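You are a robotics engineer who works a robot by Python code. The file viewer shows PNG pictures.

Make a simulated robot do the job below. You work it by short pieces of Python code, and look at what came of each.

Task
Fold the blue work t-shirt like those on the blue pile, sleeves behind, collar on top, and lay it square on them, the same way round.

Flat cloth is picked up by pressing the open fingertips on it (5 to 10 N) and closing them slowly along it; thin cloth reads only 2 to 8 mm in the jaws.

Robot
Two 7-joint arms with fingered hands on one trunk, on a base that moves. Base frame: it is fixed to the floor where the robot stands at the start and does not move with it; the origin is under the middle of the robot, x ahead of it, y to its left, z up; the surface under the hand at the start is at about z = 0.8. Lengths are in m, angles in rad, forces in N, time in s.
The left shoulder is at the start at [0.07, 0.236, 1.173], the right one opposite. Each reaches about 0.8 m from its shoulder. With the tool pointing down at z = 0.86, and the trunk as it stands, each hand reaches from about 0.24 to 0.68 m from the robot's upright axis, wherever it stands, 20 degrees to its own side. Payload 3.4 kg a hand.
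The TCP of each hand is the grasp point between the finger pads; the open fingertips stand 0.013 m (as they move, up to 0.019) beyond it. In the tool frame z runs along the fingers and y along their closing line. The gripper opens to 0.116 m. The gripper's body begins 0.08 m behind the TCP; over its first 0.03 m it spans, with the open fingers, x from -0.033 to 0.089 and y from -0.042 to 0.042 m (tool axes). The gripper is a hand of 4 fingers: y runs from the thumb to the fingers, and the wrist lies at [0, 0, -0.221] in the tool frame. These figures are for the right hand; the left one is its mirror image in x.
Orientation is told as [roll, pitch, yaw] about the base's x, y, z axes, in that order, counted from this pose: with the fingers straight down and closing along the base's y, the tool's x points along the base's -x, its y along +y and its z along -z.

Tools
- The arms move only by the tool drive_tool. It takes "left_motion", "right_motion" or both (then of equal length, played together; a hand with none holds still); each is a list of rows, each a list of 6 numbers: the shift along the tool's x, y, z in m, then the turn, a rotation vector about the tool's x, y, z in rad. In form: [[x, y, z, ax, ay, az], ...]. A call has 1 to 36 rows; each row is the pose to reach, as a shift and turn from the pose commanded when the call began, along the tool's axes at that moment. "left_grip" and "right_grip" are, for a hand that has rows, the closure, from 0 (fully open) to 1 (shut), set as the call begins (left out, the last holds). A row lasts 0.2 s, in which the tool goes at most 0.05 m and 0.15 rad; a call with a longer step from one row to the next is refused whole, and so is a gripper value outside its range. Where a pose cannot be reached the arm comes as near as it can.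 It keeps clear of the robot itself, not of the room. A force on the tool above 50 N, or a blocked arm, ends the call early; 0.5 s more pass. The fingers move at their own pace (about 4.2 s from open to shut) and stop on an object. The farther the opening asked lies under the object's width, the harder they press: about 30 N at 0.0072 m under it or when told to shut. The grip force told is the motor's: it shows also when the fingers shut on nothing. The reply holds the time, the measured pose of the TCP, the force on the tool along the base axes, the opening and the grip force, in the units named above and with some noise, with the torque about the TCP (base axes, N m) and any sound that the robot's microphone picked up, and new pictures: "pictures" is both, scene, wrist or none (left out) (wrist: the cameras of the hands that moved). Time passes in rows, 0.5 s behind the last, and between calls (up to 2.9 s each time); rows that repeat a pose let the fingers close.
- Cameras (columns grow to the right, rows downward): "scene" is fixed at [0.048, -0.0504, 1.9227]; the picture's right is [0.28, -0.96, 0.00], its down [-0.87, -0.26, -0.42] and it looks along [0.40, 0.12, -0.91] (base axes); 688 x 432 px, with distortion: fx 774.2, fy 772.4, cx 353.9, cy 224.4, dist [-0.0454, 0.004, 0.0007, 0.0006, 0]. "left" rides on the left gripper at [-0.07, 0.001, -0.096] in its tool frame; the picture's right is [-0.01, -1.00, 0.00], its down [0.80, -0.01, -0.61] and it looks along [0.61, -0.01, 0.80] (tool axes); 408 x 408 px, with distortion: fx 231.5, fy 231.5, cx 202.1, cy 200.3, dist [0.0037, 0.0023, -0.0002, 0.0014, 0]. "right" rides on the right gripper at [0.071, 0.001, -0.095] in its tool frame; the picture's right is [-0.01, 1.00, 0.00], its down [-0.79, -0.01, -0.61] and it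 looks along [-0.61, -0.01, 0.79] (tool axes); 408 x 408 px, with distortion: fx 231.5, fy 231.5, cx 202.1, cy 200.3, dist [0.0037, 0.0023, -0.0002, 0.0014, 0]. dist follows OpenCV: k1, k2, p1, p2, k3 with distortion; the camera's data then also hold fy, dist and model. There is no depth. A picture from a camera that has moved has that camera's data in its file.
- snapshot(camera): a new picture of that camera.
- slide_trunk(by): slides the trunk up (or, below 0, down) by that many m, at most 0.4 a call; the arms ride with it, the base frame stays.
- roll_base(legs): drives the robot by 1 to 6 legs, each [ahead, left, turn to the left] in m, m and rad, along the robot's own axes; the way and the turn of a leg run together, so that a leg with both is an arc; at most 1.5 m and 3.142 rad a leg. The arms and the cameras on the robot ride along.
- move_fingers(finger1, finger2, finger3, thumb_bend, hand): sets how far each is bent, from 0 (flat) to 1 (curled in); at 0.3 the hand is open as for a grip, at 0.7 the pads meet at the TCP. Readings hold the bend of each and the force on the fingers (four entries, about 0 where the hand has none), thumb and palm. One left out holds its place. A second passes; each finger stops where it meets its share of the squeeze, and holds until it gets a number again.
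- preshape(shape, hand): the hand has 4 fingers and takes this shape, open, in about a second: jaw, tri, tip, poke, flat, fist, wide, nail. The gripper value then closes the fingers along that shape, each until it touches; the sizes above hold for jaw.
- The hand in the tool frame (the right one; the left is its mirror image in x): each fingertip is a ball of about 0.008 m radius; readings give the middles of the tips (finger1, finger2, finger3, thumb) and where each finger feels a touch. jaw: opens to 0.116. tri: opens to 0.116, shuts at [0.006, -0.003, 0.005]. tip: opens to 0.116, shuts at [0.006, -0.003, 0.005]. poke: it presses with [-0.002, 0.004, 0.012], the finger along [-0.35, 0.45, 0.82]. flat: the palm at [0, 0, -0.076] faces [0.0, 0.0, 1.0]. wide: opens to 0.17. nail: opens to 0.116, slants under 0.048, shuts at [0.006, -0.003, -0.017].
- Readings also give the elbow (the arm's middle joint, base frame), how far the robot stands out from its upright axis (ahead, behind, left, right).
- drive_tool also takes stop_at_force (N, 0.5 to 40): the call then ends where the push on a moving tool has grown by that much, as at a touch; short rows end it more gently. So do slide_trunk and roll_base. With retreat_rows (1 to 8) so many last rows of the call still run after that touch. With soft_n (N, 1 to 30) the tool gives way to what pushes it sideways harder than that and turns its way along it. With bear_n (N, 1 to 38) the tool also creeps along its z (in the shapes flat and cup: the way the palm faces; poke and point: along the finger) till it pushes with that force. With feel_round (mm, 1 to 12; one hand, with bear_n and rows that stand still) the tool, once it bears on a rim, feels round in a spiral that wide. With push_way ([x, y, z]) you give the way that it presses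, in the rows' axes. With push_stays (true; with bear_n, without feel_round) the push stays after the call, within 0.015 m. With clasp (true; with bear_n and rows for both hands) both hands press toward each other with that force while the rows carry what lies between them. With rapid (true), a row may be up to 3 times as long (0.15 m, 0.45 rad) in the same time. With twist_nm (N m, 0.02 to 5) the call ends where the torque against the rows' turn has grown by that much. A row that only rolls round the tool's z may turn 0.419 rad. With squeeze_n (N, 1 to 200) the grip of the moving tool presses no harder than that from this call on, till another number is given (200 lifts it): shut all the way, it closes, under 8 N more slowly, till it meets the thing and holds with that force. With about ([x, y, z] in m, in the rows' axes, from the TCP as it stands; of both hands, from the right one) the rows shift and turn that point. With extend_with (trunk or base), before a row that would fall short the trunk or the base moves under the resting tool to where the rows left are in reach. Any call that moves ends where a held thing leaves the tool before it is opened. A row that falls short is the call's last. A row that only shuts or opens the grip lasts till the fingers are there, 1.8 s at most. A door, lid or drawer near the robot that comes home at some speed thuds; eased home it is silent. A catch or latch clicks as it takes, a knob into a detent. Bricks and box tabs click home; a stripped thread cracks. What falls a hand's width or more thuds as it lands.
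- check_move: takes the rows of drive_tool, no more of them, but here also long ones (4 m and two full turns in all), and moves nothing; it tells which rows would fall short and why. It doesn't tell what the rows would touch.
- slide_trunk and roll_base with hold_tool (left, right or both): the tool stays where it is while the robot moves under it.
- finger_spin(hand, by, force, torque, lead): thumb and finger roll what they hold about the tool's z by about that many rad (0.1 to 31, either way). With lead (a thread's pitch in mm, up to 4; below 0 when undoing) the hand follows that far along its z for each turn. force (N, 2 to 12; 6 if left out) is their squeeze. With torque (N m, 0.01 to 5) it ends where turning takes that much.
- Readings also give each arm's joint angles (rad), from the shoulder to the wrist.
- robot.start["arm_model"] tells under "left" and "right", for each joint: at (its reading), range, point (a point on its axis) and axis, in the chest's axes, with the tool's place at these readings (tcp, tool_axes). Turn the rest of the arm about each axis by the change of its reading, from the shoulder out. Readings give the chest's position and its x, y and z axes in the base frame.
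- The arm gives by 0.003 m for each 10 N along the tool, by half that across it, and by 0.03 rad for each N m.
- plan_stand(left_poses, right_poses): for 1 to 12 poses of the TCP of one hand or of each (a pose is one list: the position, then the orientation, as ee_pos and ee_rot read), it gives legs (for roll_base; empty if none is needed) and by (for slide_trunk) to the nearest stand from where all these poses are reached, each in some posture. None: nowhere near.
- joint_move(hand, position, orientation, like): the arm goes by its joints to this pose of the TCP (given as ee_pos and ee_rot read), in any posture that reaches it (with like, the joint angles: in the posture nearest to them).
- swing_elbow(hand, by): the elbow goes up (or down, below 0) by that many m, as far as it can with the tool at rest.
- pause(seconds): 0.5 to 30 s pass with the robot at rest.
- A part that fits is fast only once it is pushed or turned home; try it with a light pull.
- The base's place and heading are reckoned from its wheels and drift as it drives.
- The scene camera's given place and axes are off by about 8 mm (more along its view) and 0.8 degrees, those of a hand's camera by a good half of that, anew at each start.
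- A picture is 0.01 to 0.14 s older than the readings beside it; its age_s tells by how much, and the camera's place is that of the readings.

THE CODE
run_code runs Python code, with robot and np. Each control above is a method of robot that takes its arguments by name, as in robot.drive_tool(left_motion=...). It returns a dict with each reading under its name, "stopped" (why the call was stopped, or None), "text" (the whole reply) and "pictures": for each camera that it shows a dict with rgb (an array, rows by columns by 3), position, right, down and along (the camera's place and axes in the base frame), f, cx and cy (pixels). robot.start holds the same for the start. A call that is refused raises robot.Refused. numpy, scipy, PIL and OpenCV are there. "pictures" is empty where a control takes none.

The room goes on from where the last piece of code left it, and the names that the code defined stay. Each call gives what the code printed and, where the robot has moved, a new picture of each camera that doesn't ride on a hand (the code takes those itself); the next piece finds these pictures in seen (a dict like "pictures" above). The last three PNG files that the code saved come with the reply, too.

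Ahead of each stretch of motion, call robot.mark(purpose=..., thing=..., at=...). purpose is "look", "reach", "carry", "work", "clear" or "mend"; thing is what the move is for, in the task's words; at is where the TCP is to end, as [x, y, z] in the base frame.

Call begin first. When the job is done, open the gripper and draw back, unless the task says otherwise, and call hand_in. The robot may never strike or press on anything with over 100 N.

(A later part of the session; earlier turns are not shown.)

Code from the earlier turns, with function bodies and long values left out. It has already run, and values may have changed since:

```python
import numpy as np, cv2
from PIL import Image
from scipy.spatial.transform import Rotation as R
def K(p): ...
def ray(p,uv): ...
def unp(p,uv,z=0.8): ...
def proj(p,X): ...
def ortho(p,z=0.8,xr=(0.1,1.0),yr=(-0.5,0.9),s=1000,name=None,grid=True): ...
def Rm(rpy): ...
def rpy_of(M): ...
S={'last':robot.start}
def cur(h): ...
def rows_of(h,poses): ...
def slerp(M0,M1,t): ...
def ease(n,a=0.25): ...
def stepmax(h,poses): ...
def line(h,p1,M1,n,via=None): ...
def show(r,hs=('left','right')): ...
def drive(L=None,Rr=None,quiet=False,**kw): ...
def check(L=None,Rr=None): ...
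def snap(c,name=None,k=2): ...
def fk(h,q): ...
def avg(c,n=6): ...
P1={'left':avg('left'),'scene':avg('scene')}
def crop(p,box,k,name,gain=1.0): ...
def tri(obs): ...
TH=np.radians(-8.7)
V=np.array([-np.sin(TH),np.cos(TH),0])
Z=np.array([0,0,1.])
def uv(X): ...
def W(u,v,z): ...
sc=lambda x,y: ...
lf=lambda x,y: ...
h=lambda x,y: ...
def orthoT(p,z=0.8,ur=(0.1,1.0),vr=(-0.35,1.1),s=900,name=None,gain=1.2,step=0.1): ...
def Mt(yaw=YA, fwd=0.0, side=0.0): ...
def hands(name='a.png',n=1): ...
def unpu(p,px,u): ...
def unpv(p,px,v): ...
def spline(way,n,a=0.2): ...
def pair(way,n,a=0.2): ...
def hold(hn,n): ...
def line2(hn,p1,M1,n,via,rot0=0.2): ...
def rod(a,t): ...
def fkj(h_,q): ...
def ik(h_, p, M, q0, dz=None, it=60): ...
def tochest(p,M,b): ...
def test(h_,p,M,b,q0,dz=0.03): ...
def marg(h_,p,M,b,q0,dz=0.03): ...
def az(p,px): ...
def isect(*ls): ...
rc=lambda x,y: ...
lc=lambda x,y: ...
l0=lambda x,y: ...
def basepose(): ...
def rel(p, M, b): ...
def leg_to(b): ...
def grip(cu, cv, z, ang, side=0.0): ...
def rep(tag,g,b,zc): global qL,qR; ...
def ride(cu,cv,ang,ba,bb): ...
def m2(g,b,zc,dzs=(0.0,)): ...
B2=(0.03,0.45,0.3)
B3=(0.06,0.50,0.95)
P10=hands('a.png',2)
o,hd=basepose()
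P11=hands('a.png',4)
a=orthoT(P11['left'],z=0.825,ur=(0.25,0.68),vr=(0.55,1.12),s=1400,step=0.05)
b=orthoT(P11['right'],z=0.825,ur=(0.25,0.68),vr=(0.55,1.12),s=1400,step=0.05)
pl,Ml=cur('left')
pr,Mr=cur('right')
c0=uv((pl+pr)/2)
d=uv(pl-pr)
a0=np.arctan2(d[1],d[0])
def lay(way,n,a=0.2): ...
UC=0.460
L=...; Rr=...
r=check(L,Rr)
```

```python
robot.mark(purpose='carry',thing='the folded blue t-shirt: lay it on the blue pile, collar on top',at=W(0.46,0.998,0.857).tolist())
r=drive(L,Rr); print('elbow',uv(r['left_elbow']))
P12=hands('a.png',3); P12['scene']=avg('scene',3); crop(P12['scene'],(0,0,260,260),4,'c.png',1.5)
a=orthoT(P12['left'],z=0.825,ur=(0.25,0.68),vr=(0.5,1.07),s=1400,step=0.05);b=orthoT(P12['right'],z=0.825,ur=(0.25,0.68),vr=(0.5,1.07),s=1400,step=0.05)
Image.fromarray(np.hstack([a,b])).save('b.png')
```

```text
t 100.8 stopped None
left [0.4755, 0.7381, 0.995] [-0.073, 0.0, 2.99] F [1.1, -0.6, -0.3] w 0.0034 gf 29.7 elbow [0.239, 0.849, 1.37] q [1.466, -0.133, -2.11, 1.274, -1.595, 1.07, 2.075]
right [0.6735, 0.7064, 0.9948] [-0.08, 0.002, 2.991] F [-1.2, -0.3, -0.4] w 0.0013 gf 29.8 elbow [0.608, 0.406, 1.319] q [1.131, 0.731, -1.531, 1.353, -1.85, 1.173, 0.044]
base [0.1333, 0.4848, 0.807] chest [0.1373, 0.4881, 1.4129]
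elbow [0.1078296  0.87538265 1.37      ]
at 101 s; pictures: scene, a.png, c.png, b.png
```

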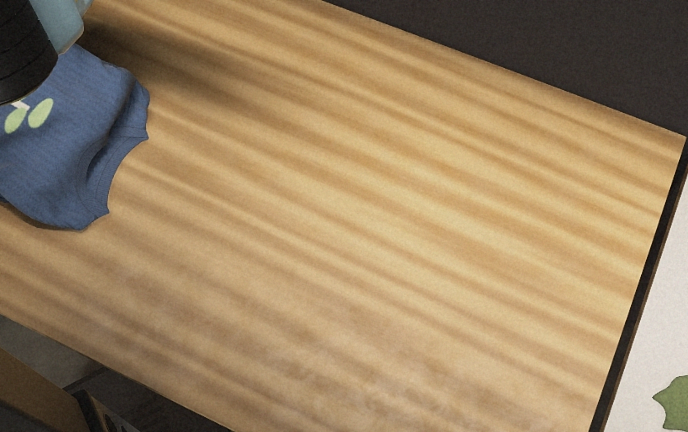

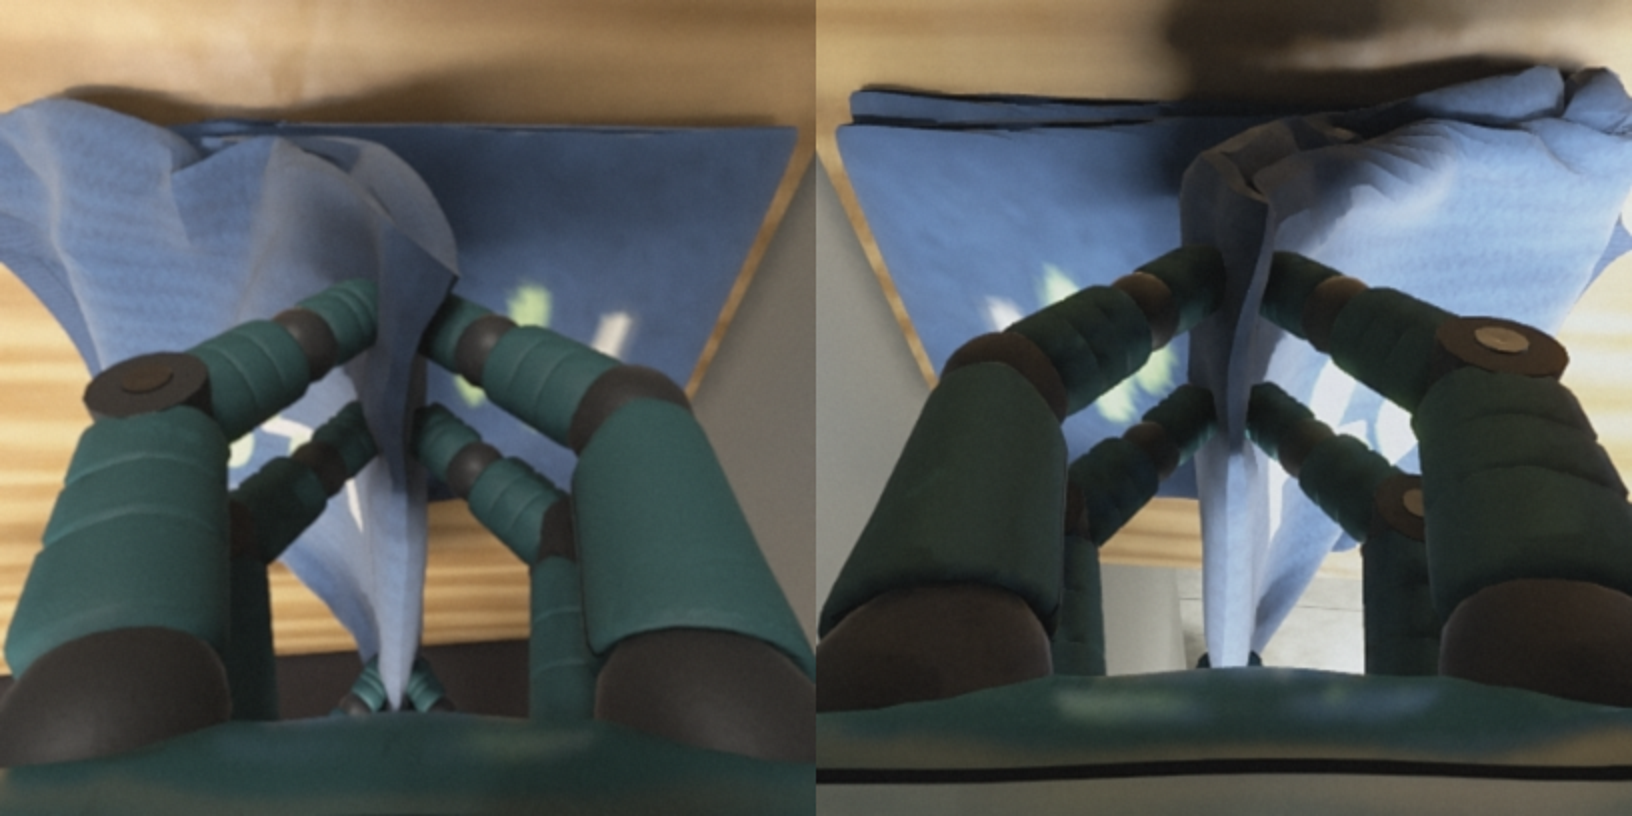

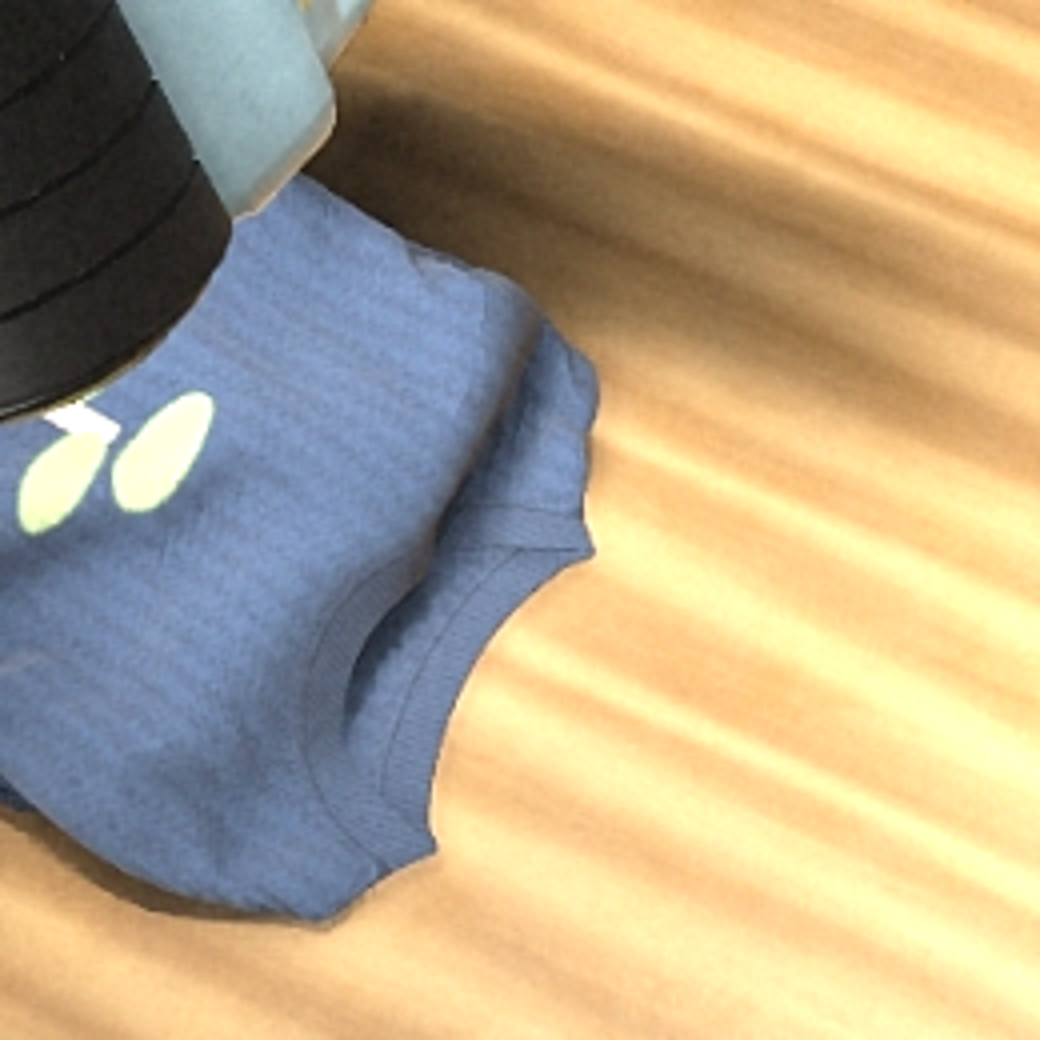

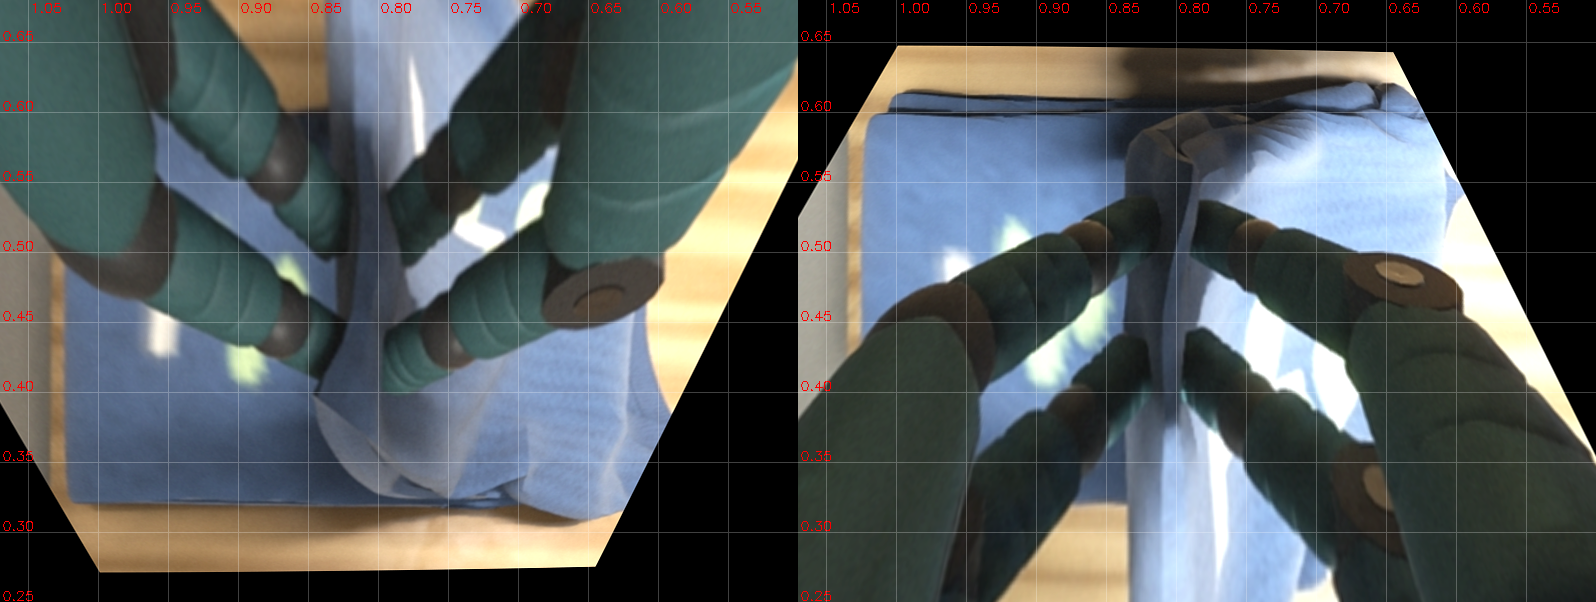

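```python
r=robot.slide_trunk(by=-0.22,hold_tool='both'); S['last']=r; show(r); print('elbow',uv(r['left_elbow']))
pl,Ml=cur('left'); pr,Mr=cur('right'); c0=uv((pl+pr)/2); print(c0)
for s in (0.2,0.28,0.35):
    L,Rr=lay([(c0[1],c0[2],c0[0],np.pi,0.08),(0.92,0.90,UC,np.pi,s*0.8),(0.965,0.872,UC,np.pi,s),(1.0,0.856,UC,np.pi,s)],18,0.15)
    r=robot.check_move(left_motion=rows_of('left',L),right_motion=rows_of('right',Rr)); print(s,r['text'].split('\n')[0])
    q,e,P_=ik('left',*tochest(*L[-1],(0.058,0.499,0.959,1.193))[:2],S['last']['left_joint angles'],0.03); _,_,Rb,o=tochest(*L[-1],(0.058,0.499,0.959,1.193)); print(uv(Rb@P_[3]+o))
```

```text
t 104.7 stopped None
left [0.476, 0.7385, 0.9958] [-0.08, -0.003, 2.988] F [1.2, -0.1, 0.0] w 0.0034 gf 29.9 elbow [0.212, 0.873, 1.268] q [1.869, 0.014, -1.799, 1.513, -1.326, 1.414, 2.058]
right [0.6739, 0.7066, 0.9955] [-0.08, 0.002, 2.991] F [-1.2, -0.2, 0.4] w 0.0013 gf 30.1 elbow [0.626, 0.388, 1.182] q [1.485, 0.85, -1.382, 1.585, -1.639, 1.614, 0.108]
base [0.1333, 0.4848, 0.807] chest [0.1367, 0.4876, 1.1938]
elbow [0.07751001 0.89502246 1.268     ]
[0.45904105 0.80120367 0.99565   ]
0.2 right hand would fall short: row 16, 17, 18 (row 16: the arm is stretched; short by 0.016 m and 0.0 rad; no clear posture reaches the last pose from here; it does with the base 0.1 m ahead and 0.0 to the left; it does with the tool turned by [0.524, -0.087, 0.0] rad about the base axes; with extend_with the robot looks for a place from which the rows are in reach)
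[0.07327341 0.90953371 1.16320131]
0.28 right hand would fall short: row 17, 18 (row 17: the arm is stretched; short by 0.012 m and 0.0 rad; no clear posture reaches the last pose from here; it does with the base 0.1 m ahead and 0.0 to the left; it does with the tool turned by [0.524, -0.087, 0.0] rad about the base axes; with extend_with the robot looks for a place from which the rows are in reach)
[0.07158131 0.91052491 1.16109931]
0.35 right hand would fall short: row 18 (row 18: the arm is stretched; short by 0.004 m and 0.0 rad; the last pose is in reach with the trunk moved by -0.05 m; with extend_with the robot looks for a place from which the rows are in reach)
[0.07129941 0.91036891 1.1587009 ]
at 105 s; pictures: scene
```

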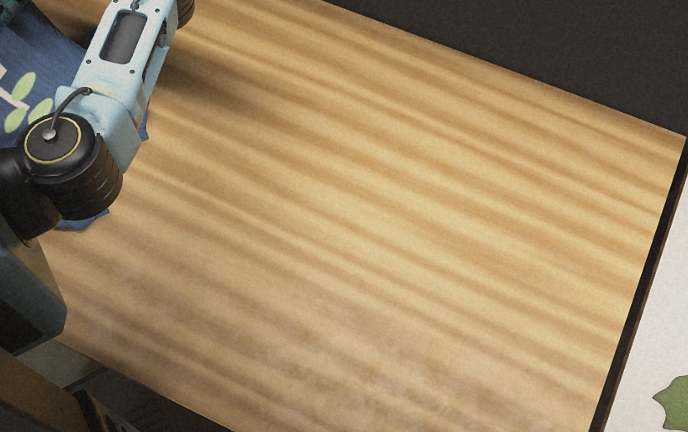

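```python
def lay2(way,n,a=0.2):
    q=spline(way,n,a); L=[];Rr=[]
    for v,z,u,an,s,f in q:
        g=grip(u,v,z,an,s); L.append(g[0]); Rr.append((g[1][0],R.from_rotvec(-V*f).as_matrix()@g[1][1]))
    return L,Rr
w0=(c0[1],c0[2],c0[0],np.pi,0.08,0)
L,Rr=lay2([w0,(0.915,0.90,UC,np.pi,0.24,0.03),(0.975,0.868,UC,np.pi,0.33,0.07),(1.005,0.856,UC,np.pi,0.35,0.08)],18,0.15); r=check(L,Rr)
L,Rr=lay2([w0,(0.915,0.90,UC,np.pi,0.24,0.03),(0.975,0.868,UC,np.pi,0.33,0.07)],17,0.2); r=check(L,Rr)
if 'short' not in r['text']:
    r=drive(L,Rr); print('elbow',uv(r['left_elbow']))
    P13=hands('a.png',3); P13['scene']=avg('scene',3); crop(P13['scene'],(0,0,260,260),4,'c.png',1.5)
    a=orthoT(P13['left'],z=0.83,ur=(0.27,0.65),vr=(0.8,1.12),s=2000,step=0.02);b=orthoT(P13['right'],z=0.83,ur=(0.27,0.65),vr=(0.8,1.12),s=2000,step=0.02)
    Image.fromarray(np.hstack([a,b])).save('b.png')
```

```text
every row is in reach
left fingertips at the last pose, as now bent (base frame): [[0.488, 0.933, 0.847], [0.526, 0.926, 0.846], [0.528, 0.943, 0.853], [0.494, 0.948, 0.853]]
right fingertips at the last pose, as now bent (base frame): [[0.722, 0.899, 0.849], [0.685, 0.907, 0.847], [0.687, 0.924, 0.854], [0.726, 0.916, 0.856]]
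every row is in reach
left fingertips at the last pose, as now bent (base frame): [[0.484, 0.903, 0.86], [0.522, 0.896, 0.859], [0.524, 0.913, 0.865], [0.489, 0.918, 0.865]]
right fingertips at the last pose, as now bent (base frame): [[0.717, 0.869, 0.861], [0.68, 0.877, 0.859], [0.682, 0.894, 0.866], [0.721, 0.886, 0.868]]
t 108.8 stopped None
left [0.5038, 0.908, 0.8677] [-0.326, 0.004, 2.995] F [-0.1, -2.0, 1.8] w 0.0034 gf 30.2 elbow [0.215, 0.885, 1.201] q [1.648, 0.023, -2.089, 1.185, -1.635, 1.19, 1.841]
right [0.6999, 0.8789, 0.8688] [-0.33, 0.072, 2.988] F [-0.8, -1.9, 2.1] w 0.0016 gf 29.9 elbow [0.57, 0.526, 1.127] q [1.306, 0.288, -1.438, 0.806, -1.836, 1.1, -0.098]
base [0.1333, 0.4847, 0.807] chest [0.1357, 0.4875, 1.1941]
elbow [0.07866036 0.90733817 1.201     ]
at 109 s; pictures: scene, a.png, c.png, b.png
```

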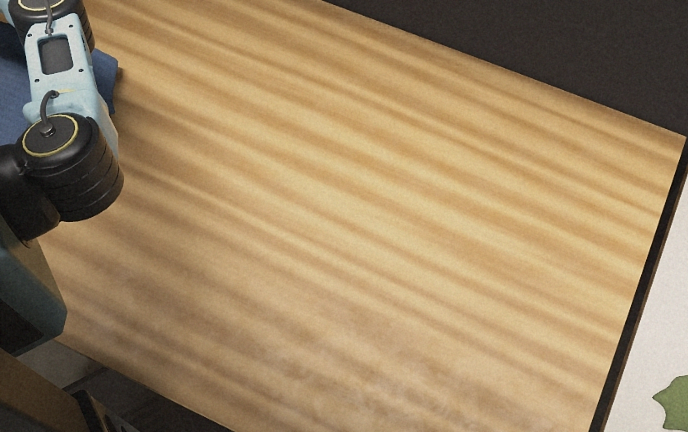

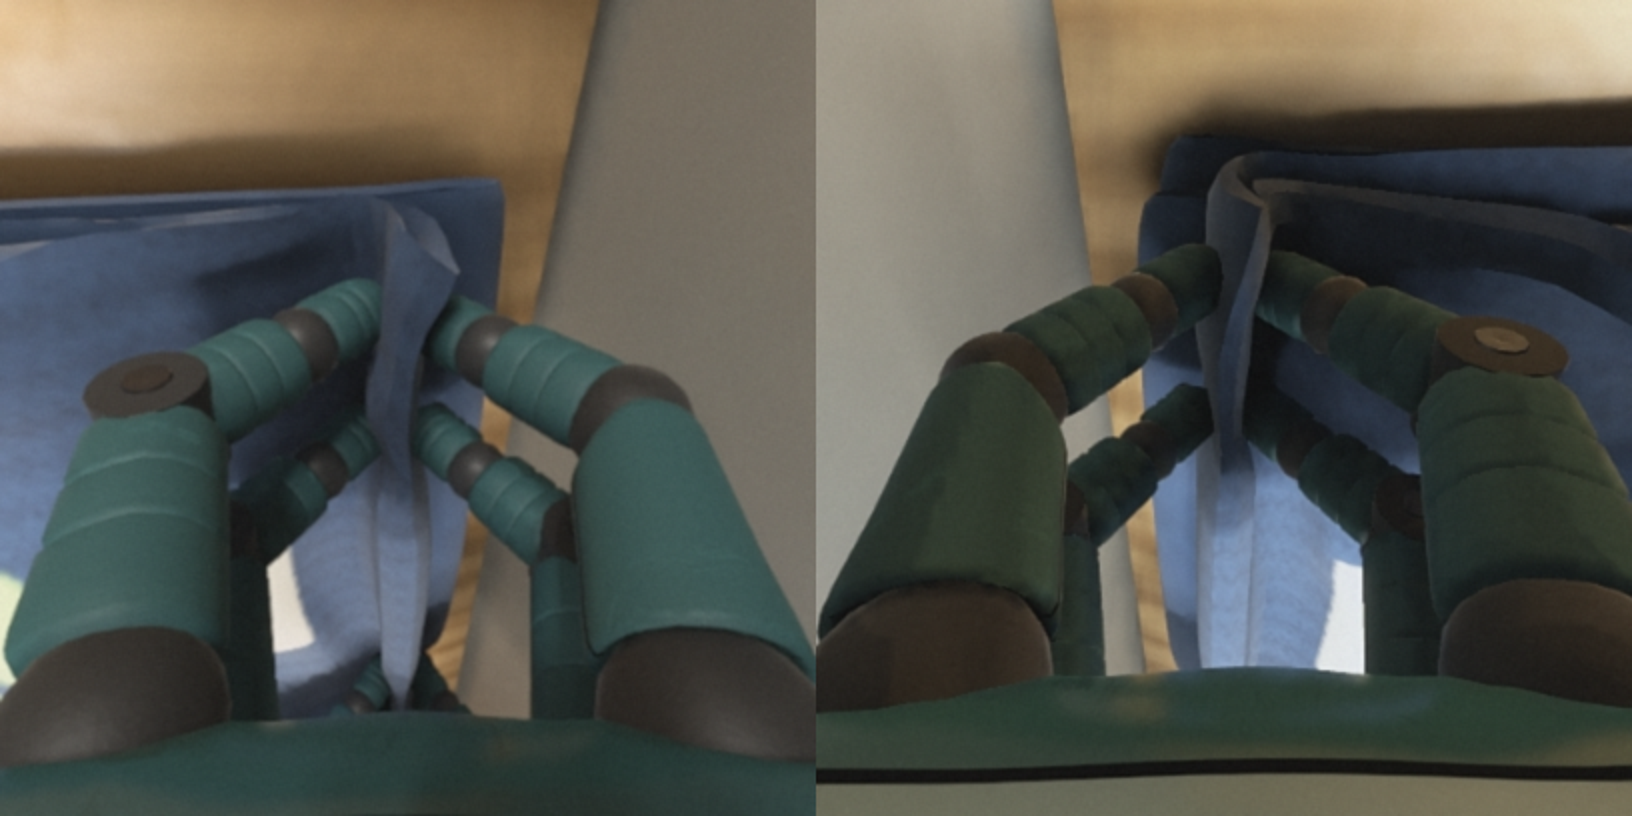

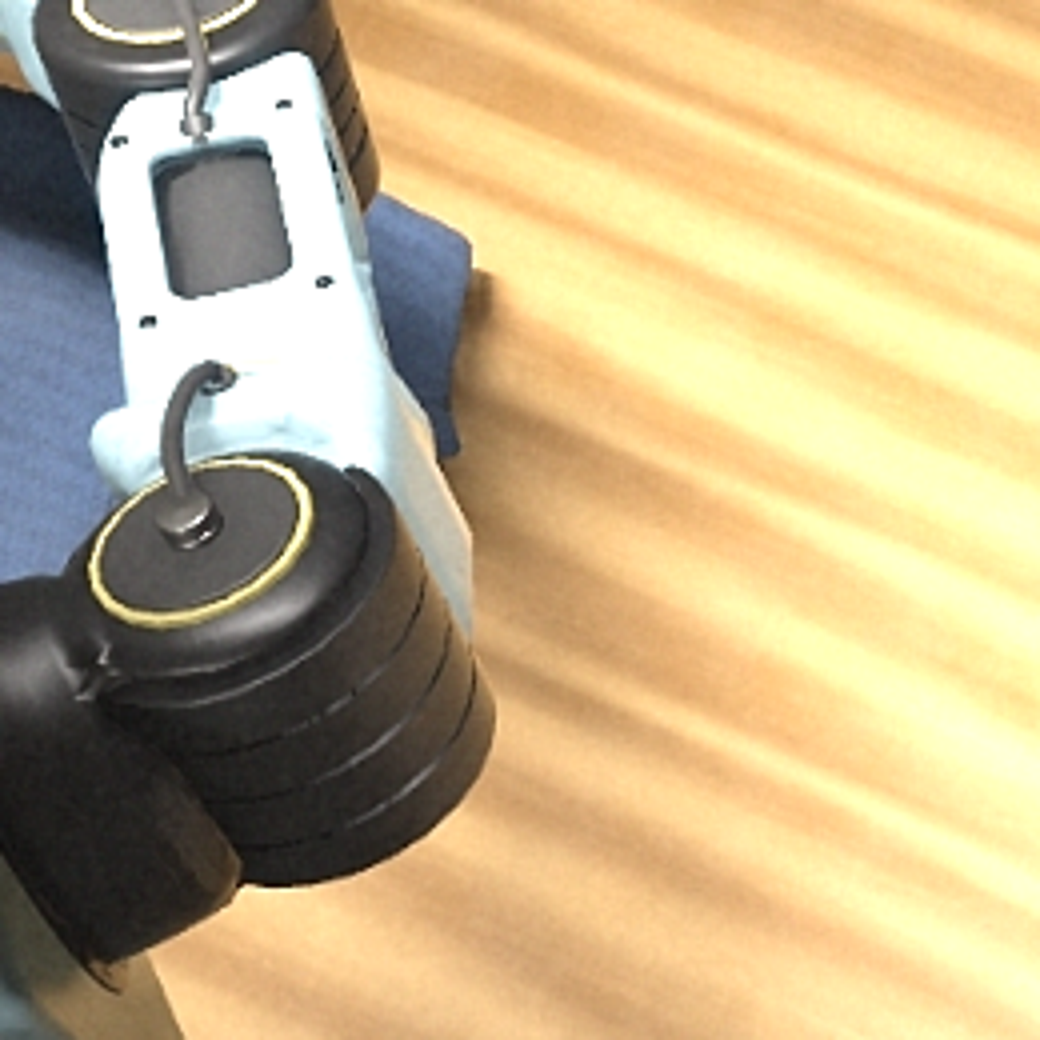

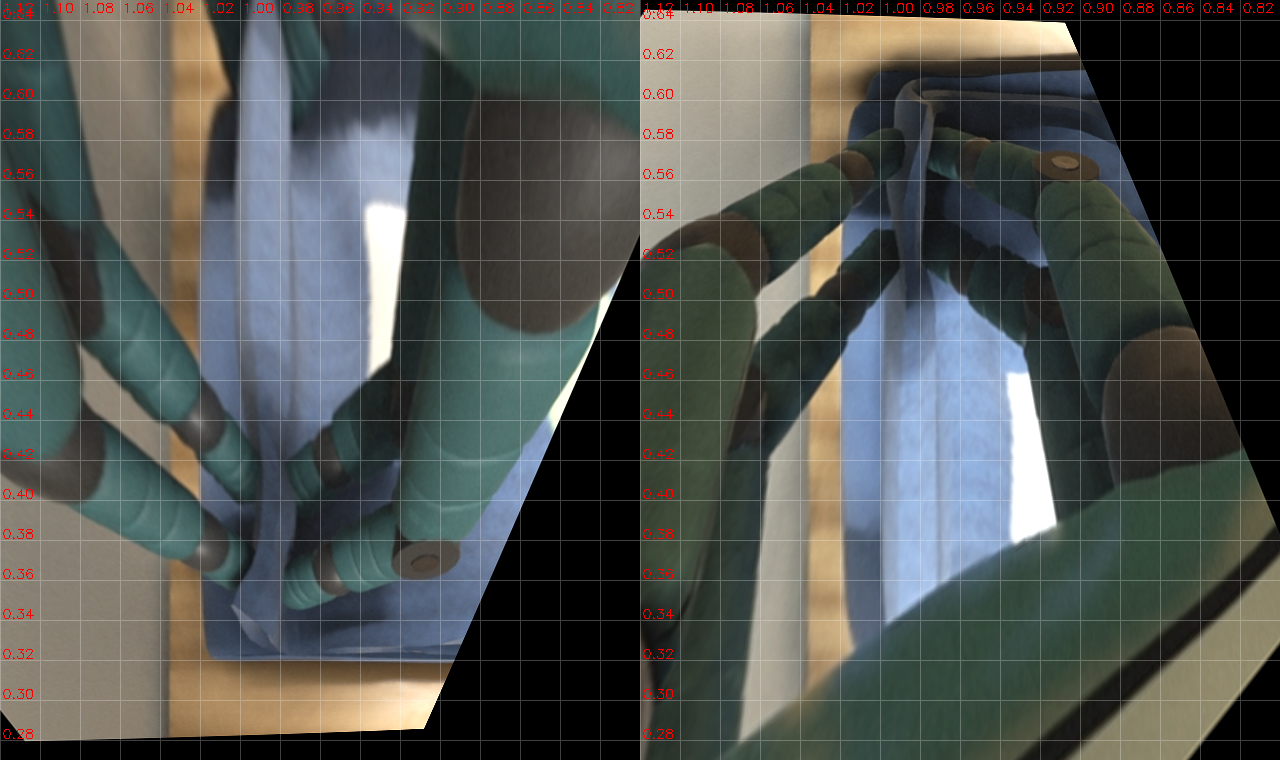

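```python
print(uv(unp(P13['scene'],[sc(456,455)],0.835)),uv(unp(P13['scene'],[sc(470,245)],0.85)),uv(unp(P1['scene'],[sc(416,452),sc(412,288)],0.825)))
pl,Ml=cur('left'); pr,Mr=cur('right'); c0=uv((pl+pr)/2); print(c0)
L,Rr=lay2([(c0[1],c0[2],c0[0],np.pi,0.33,0.07),(0.999,0.862,0.459,np.pi,0.34,0.08)],5,0.3)
r=drive(L,Rr,stop_at_force=10)
P13=hands('a.png',3); P13['scene']=avg('scene',3); crop(P13['scene'],(0,0,260,260),4,'c.png',1.5)
a=orthoT(P13['left'],z=0.83,ur=(0.27,0.65),vr=(0.8,1.12),s=2000,step=0.02);b=orthoT(P13['right'],z=0.83,ur=(0.27,0.65),vr=(0.8,1.12),s=2000,step=0.02)
Image.fromarray(np.hstack([a,b])).save('b.png')
```

```text
[[0.52575467 0.62073156 0.835     ]] [[0.61188601 0.66424365 0.85      ]] [[0.52421637 0.64311302 0.825     ]
 [0.59482371 0.69128802 0.825     ]]
[0.45978107 0.97420619 0.86825   ]
t 110.7 stopped None
left [0.5059, 0.9321, 0.8651] [-0.34, 0.0, 2.986] F [-0.1, -5.1, 7.5] w 0.0034 gf 30.0 elbow [0.215, 0.886, 1.194] q [1.621, 0.028, -2.094, 1.101, -1.637, 1.173, 1.756]
right [0.7027, 0.901, 0.8658] [-0.337, 0.079, 2.995] F [-2.2, -5.3, 9.1] w 0.0016 gf 29.8 elbow [0.535, 0.566, 1.13] q [1.318, 0.094, -1.41, 0.471, -1.796, 1.063, -0.262]
base [0.1333, 0.4847, 0.807] chest [0.1337, 0.4851, 1.1941]
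at 111 s; pictures: scene, a.png, c.png, b.png
```

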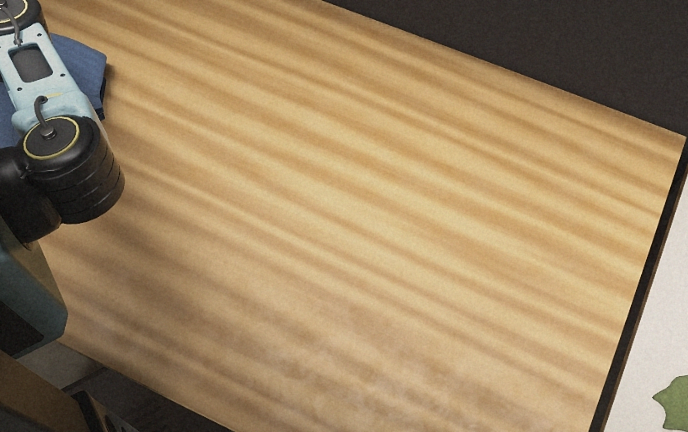

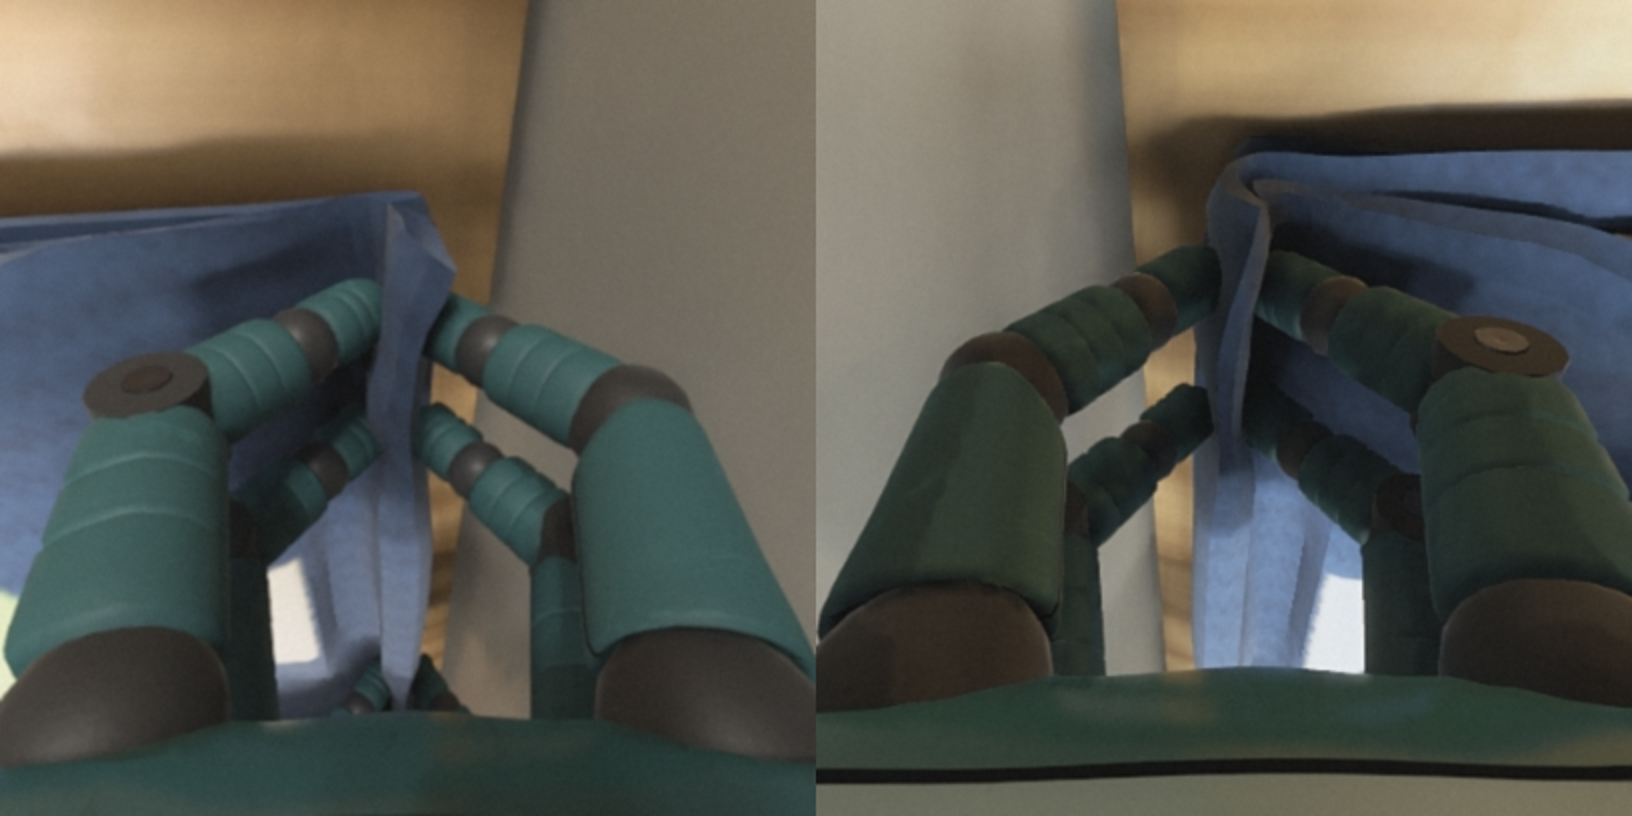

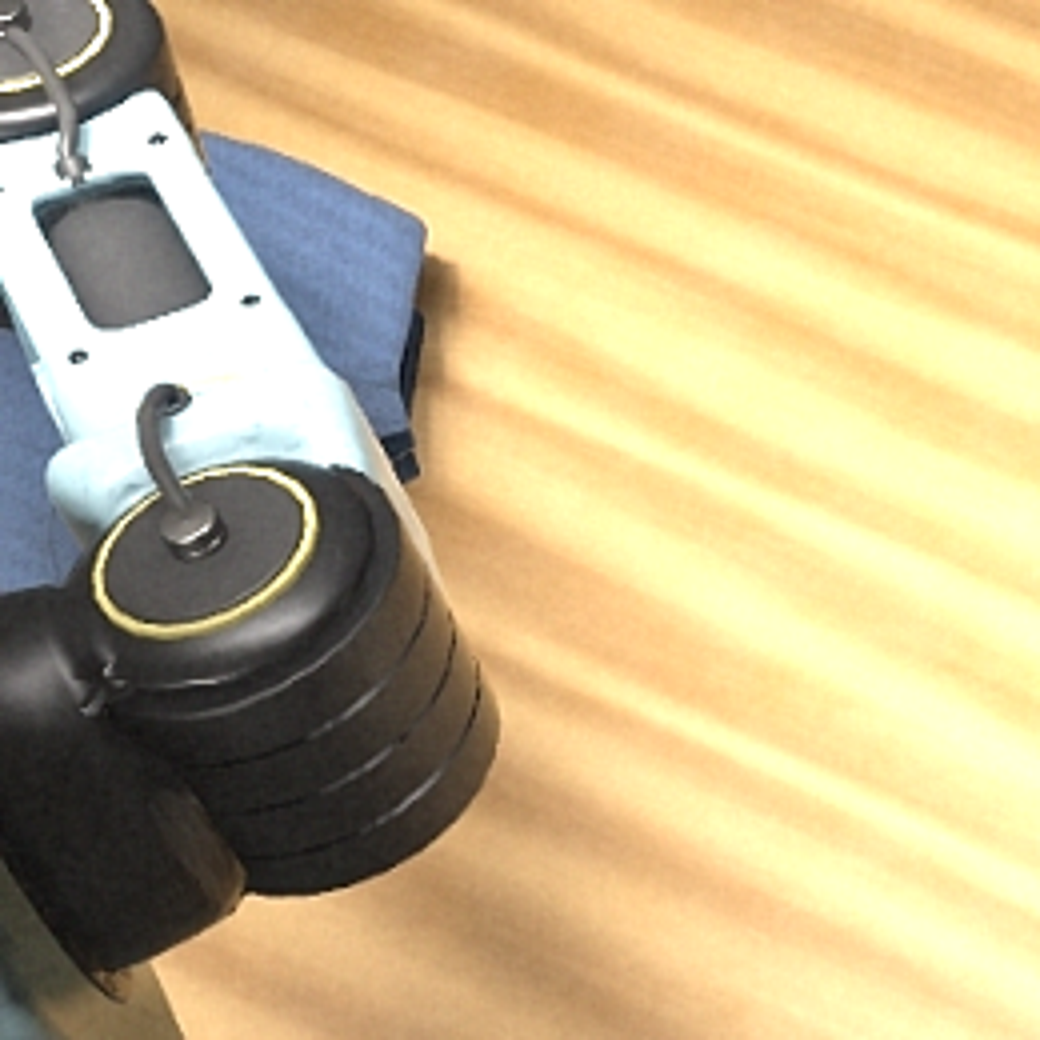

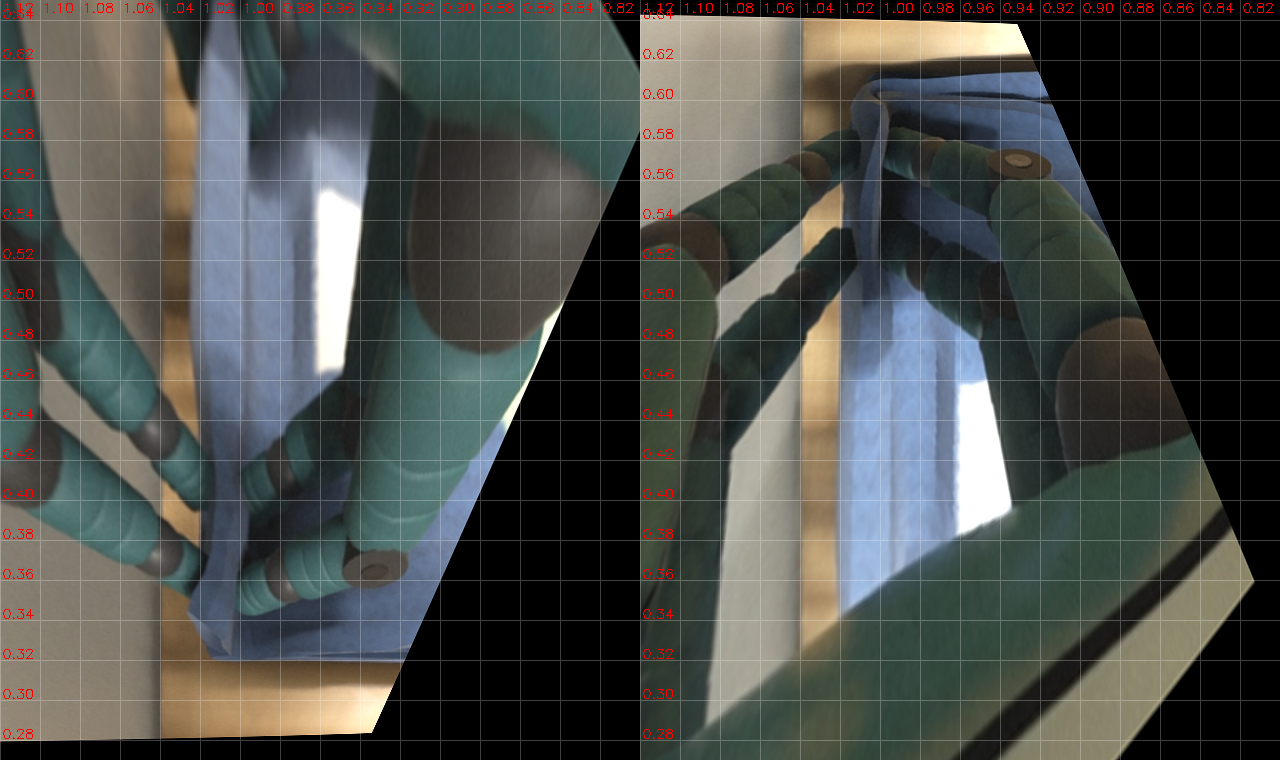

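```python
def retreat(hn,tgt,n=12):
    p0,M0=cur(hn); zt=M0[:,2]
    first=[(p0+Z*0.004-V*0.001,M0)]*5
    out=[]; C=np.array([first[-1][0],p0-zt*0.13+Z*0.02,tgt])
    for t in ease(n):
        Q=C.copy()
        while len(Q)>1: Q=Q[:-1]*(1-t)+Q[1:]*t
        out.append((Q[0],slerp(M0,Mt(TH+np.pi),np.clip((t-0.25)/0.75,0,1))))
    return first+out
tL=W(0.345,0.83,1.10);tR=W(0.575,0.82,1.10)
L=retreat('left',tL);Rr=retreat('right',tR)
print(stepmax('left',L),stepmax('right',Rr)); r=check(L,Rr)
for k in(9,12,16):
    pc,Mc,Rb,o=tochest(*L[k],(0.058,0.499,0.959,1.193)); q,e,P_=ik('left',pc,Mc,S['last']['left_joint angles'],0.05); print(uv(Rb@P_[3]+o))
if 'short' not in r['text']:
    robot.mark(purpose='clear',thing='the folded blue t-shirt on the blue pile',at=tL.tolist())
    r=drive(L,Rr,left_grip=0.7,right_grip=0.7); print('elbow',uv(r['left_elbow']))
    P14=hands('a.png',4); P14['scene']=avg('scene',3); crop(P14['scene'],(0,0,260,260),4,'c.png',1.5)
    a=orthoT(P14['left'],z=0.85,ur=(0.25,0.68),vr=(0.55,1.12),s=1400,step=0.05);b=orthoT(P14['right'],z=0.85,ur=(0.25,0.68),vr=(0.55,1.12),s=1400,step=0.05)
    Image.fromarray(np.hstack([a,b])).save('b.png')
```

```text
(np.float64(0.03000029231152078), np.float64(0.046108377876139785)) (np.float64(0.0310915942795057), np.float64(0.046958780351946054))
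every row is in reach
left fingertips at the last pose, as now bent (base frame): [[0.447, 0.761, 1.093], [0.485, 0.755, 1.092], [0.488, 0.773, 1.092], [0.453, 0.778, 1.092]]
right fingertips at the last pose, as now bent (base frame): [[0.708, 0.713, 1.09], [0.671, 0.721, 1.09], [0.674, 0.74, 1.09], [0.713, 0.731, 1.091]]
[0.05775193 0.91800523 1.23938684]
[0.05079991 0.91166208 1.2769851 ]
[0.04836443 0.89915891 1.30740199]
t 115.3 stopped None
left [0.4677, 0.7694, 1.0962] [-0.003, -0.002, 2.986] F [-0.2, -0.1, 0.2] w 0.0356 gf 0.1 elbow [0.183, 0.884, 1.306] q [2.004, 0.117, -1.686, 1.426, -1.143, 1.576, 1.895]
right [0.6913, 0.7277, 1.0947] [-0.003, -0.003, 2.988] F [-0.4, -0.1, 0.1] w 0.0348 gf 0.2 elbow [0.615, 0.442, 1.23] q [1.703, 0.642, -1.375, 1.243, -1.557, 1.859, 0.0]
base [0.1333, 0.4848, 0.807] chest [0.1364, 0.4882, 1.1935]
elbow [0.04717982 0.90150933 1.306     ]
at 115 s; pictures: scene, a.png, c.png, b.png
```

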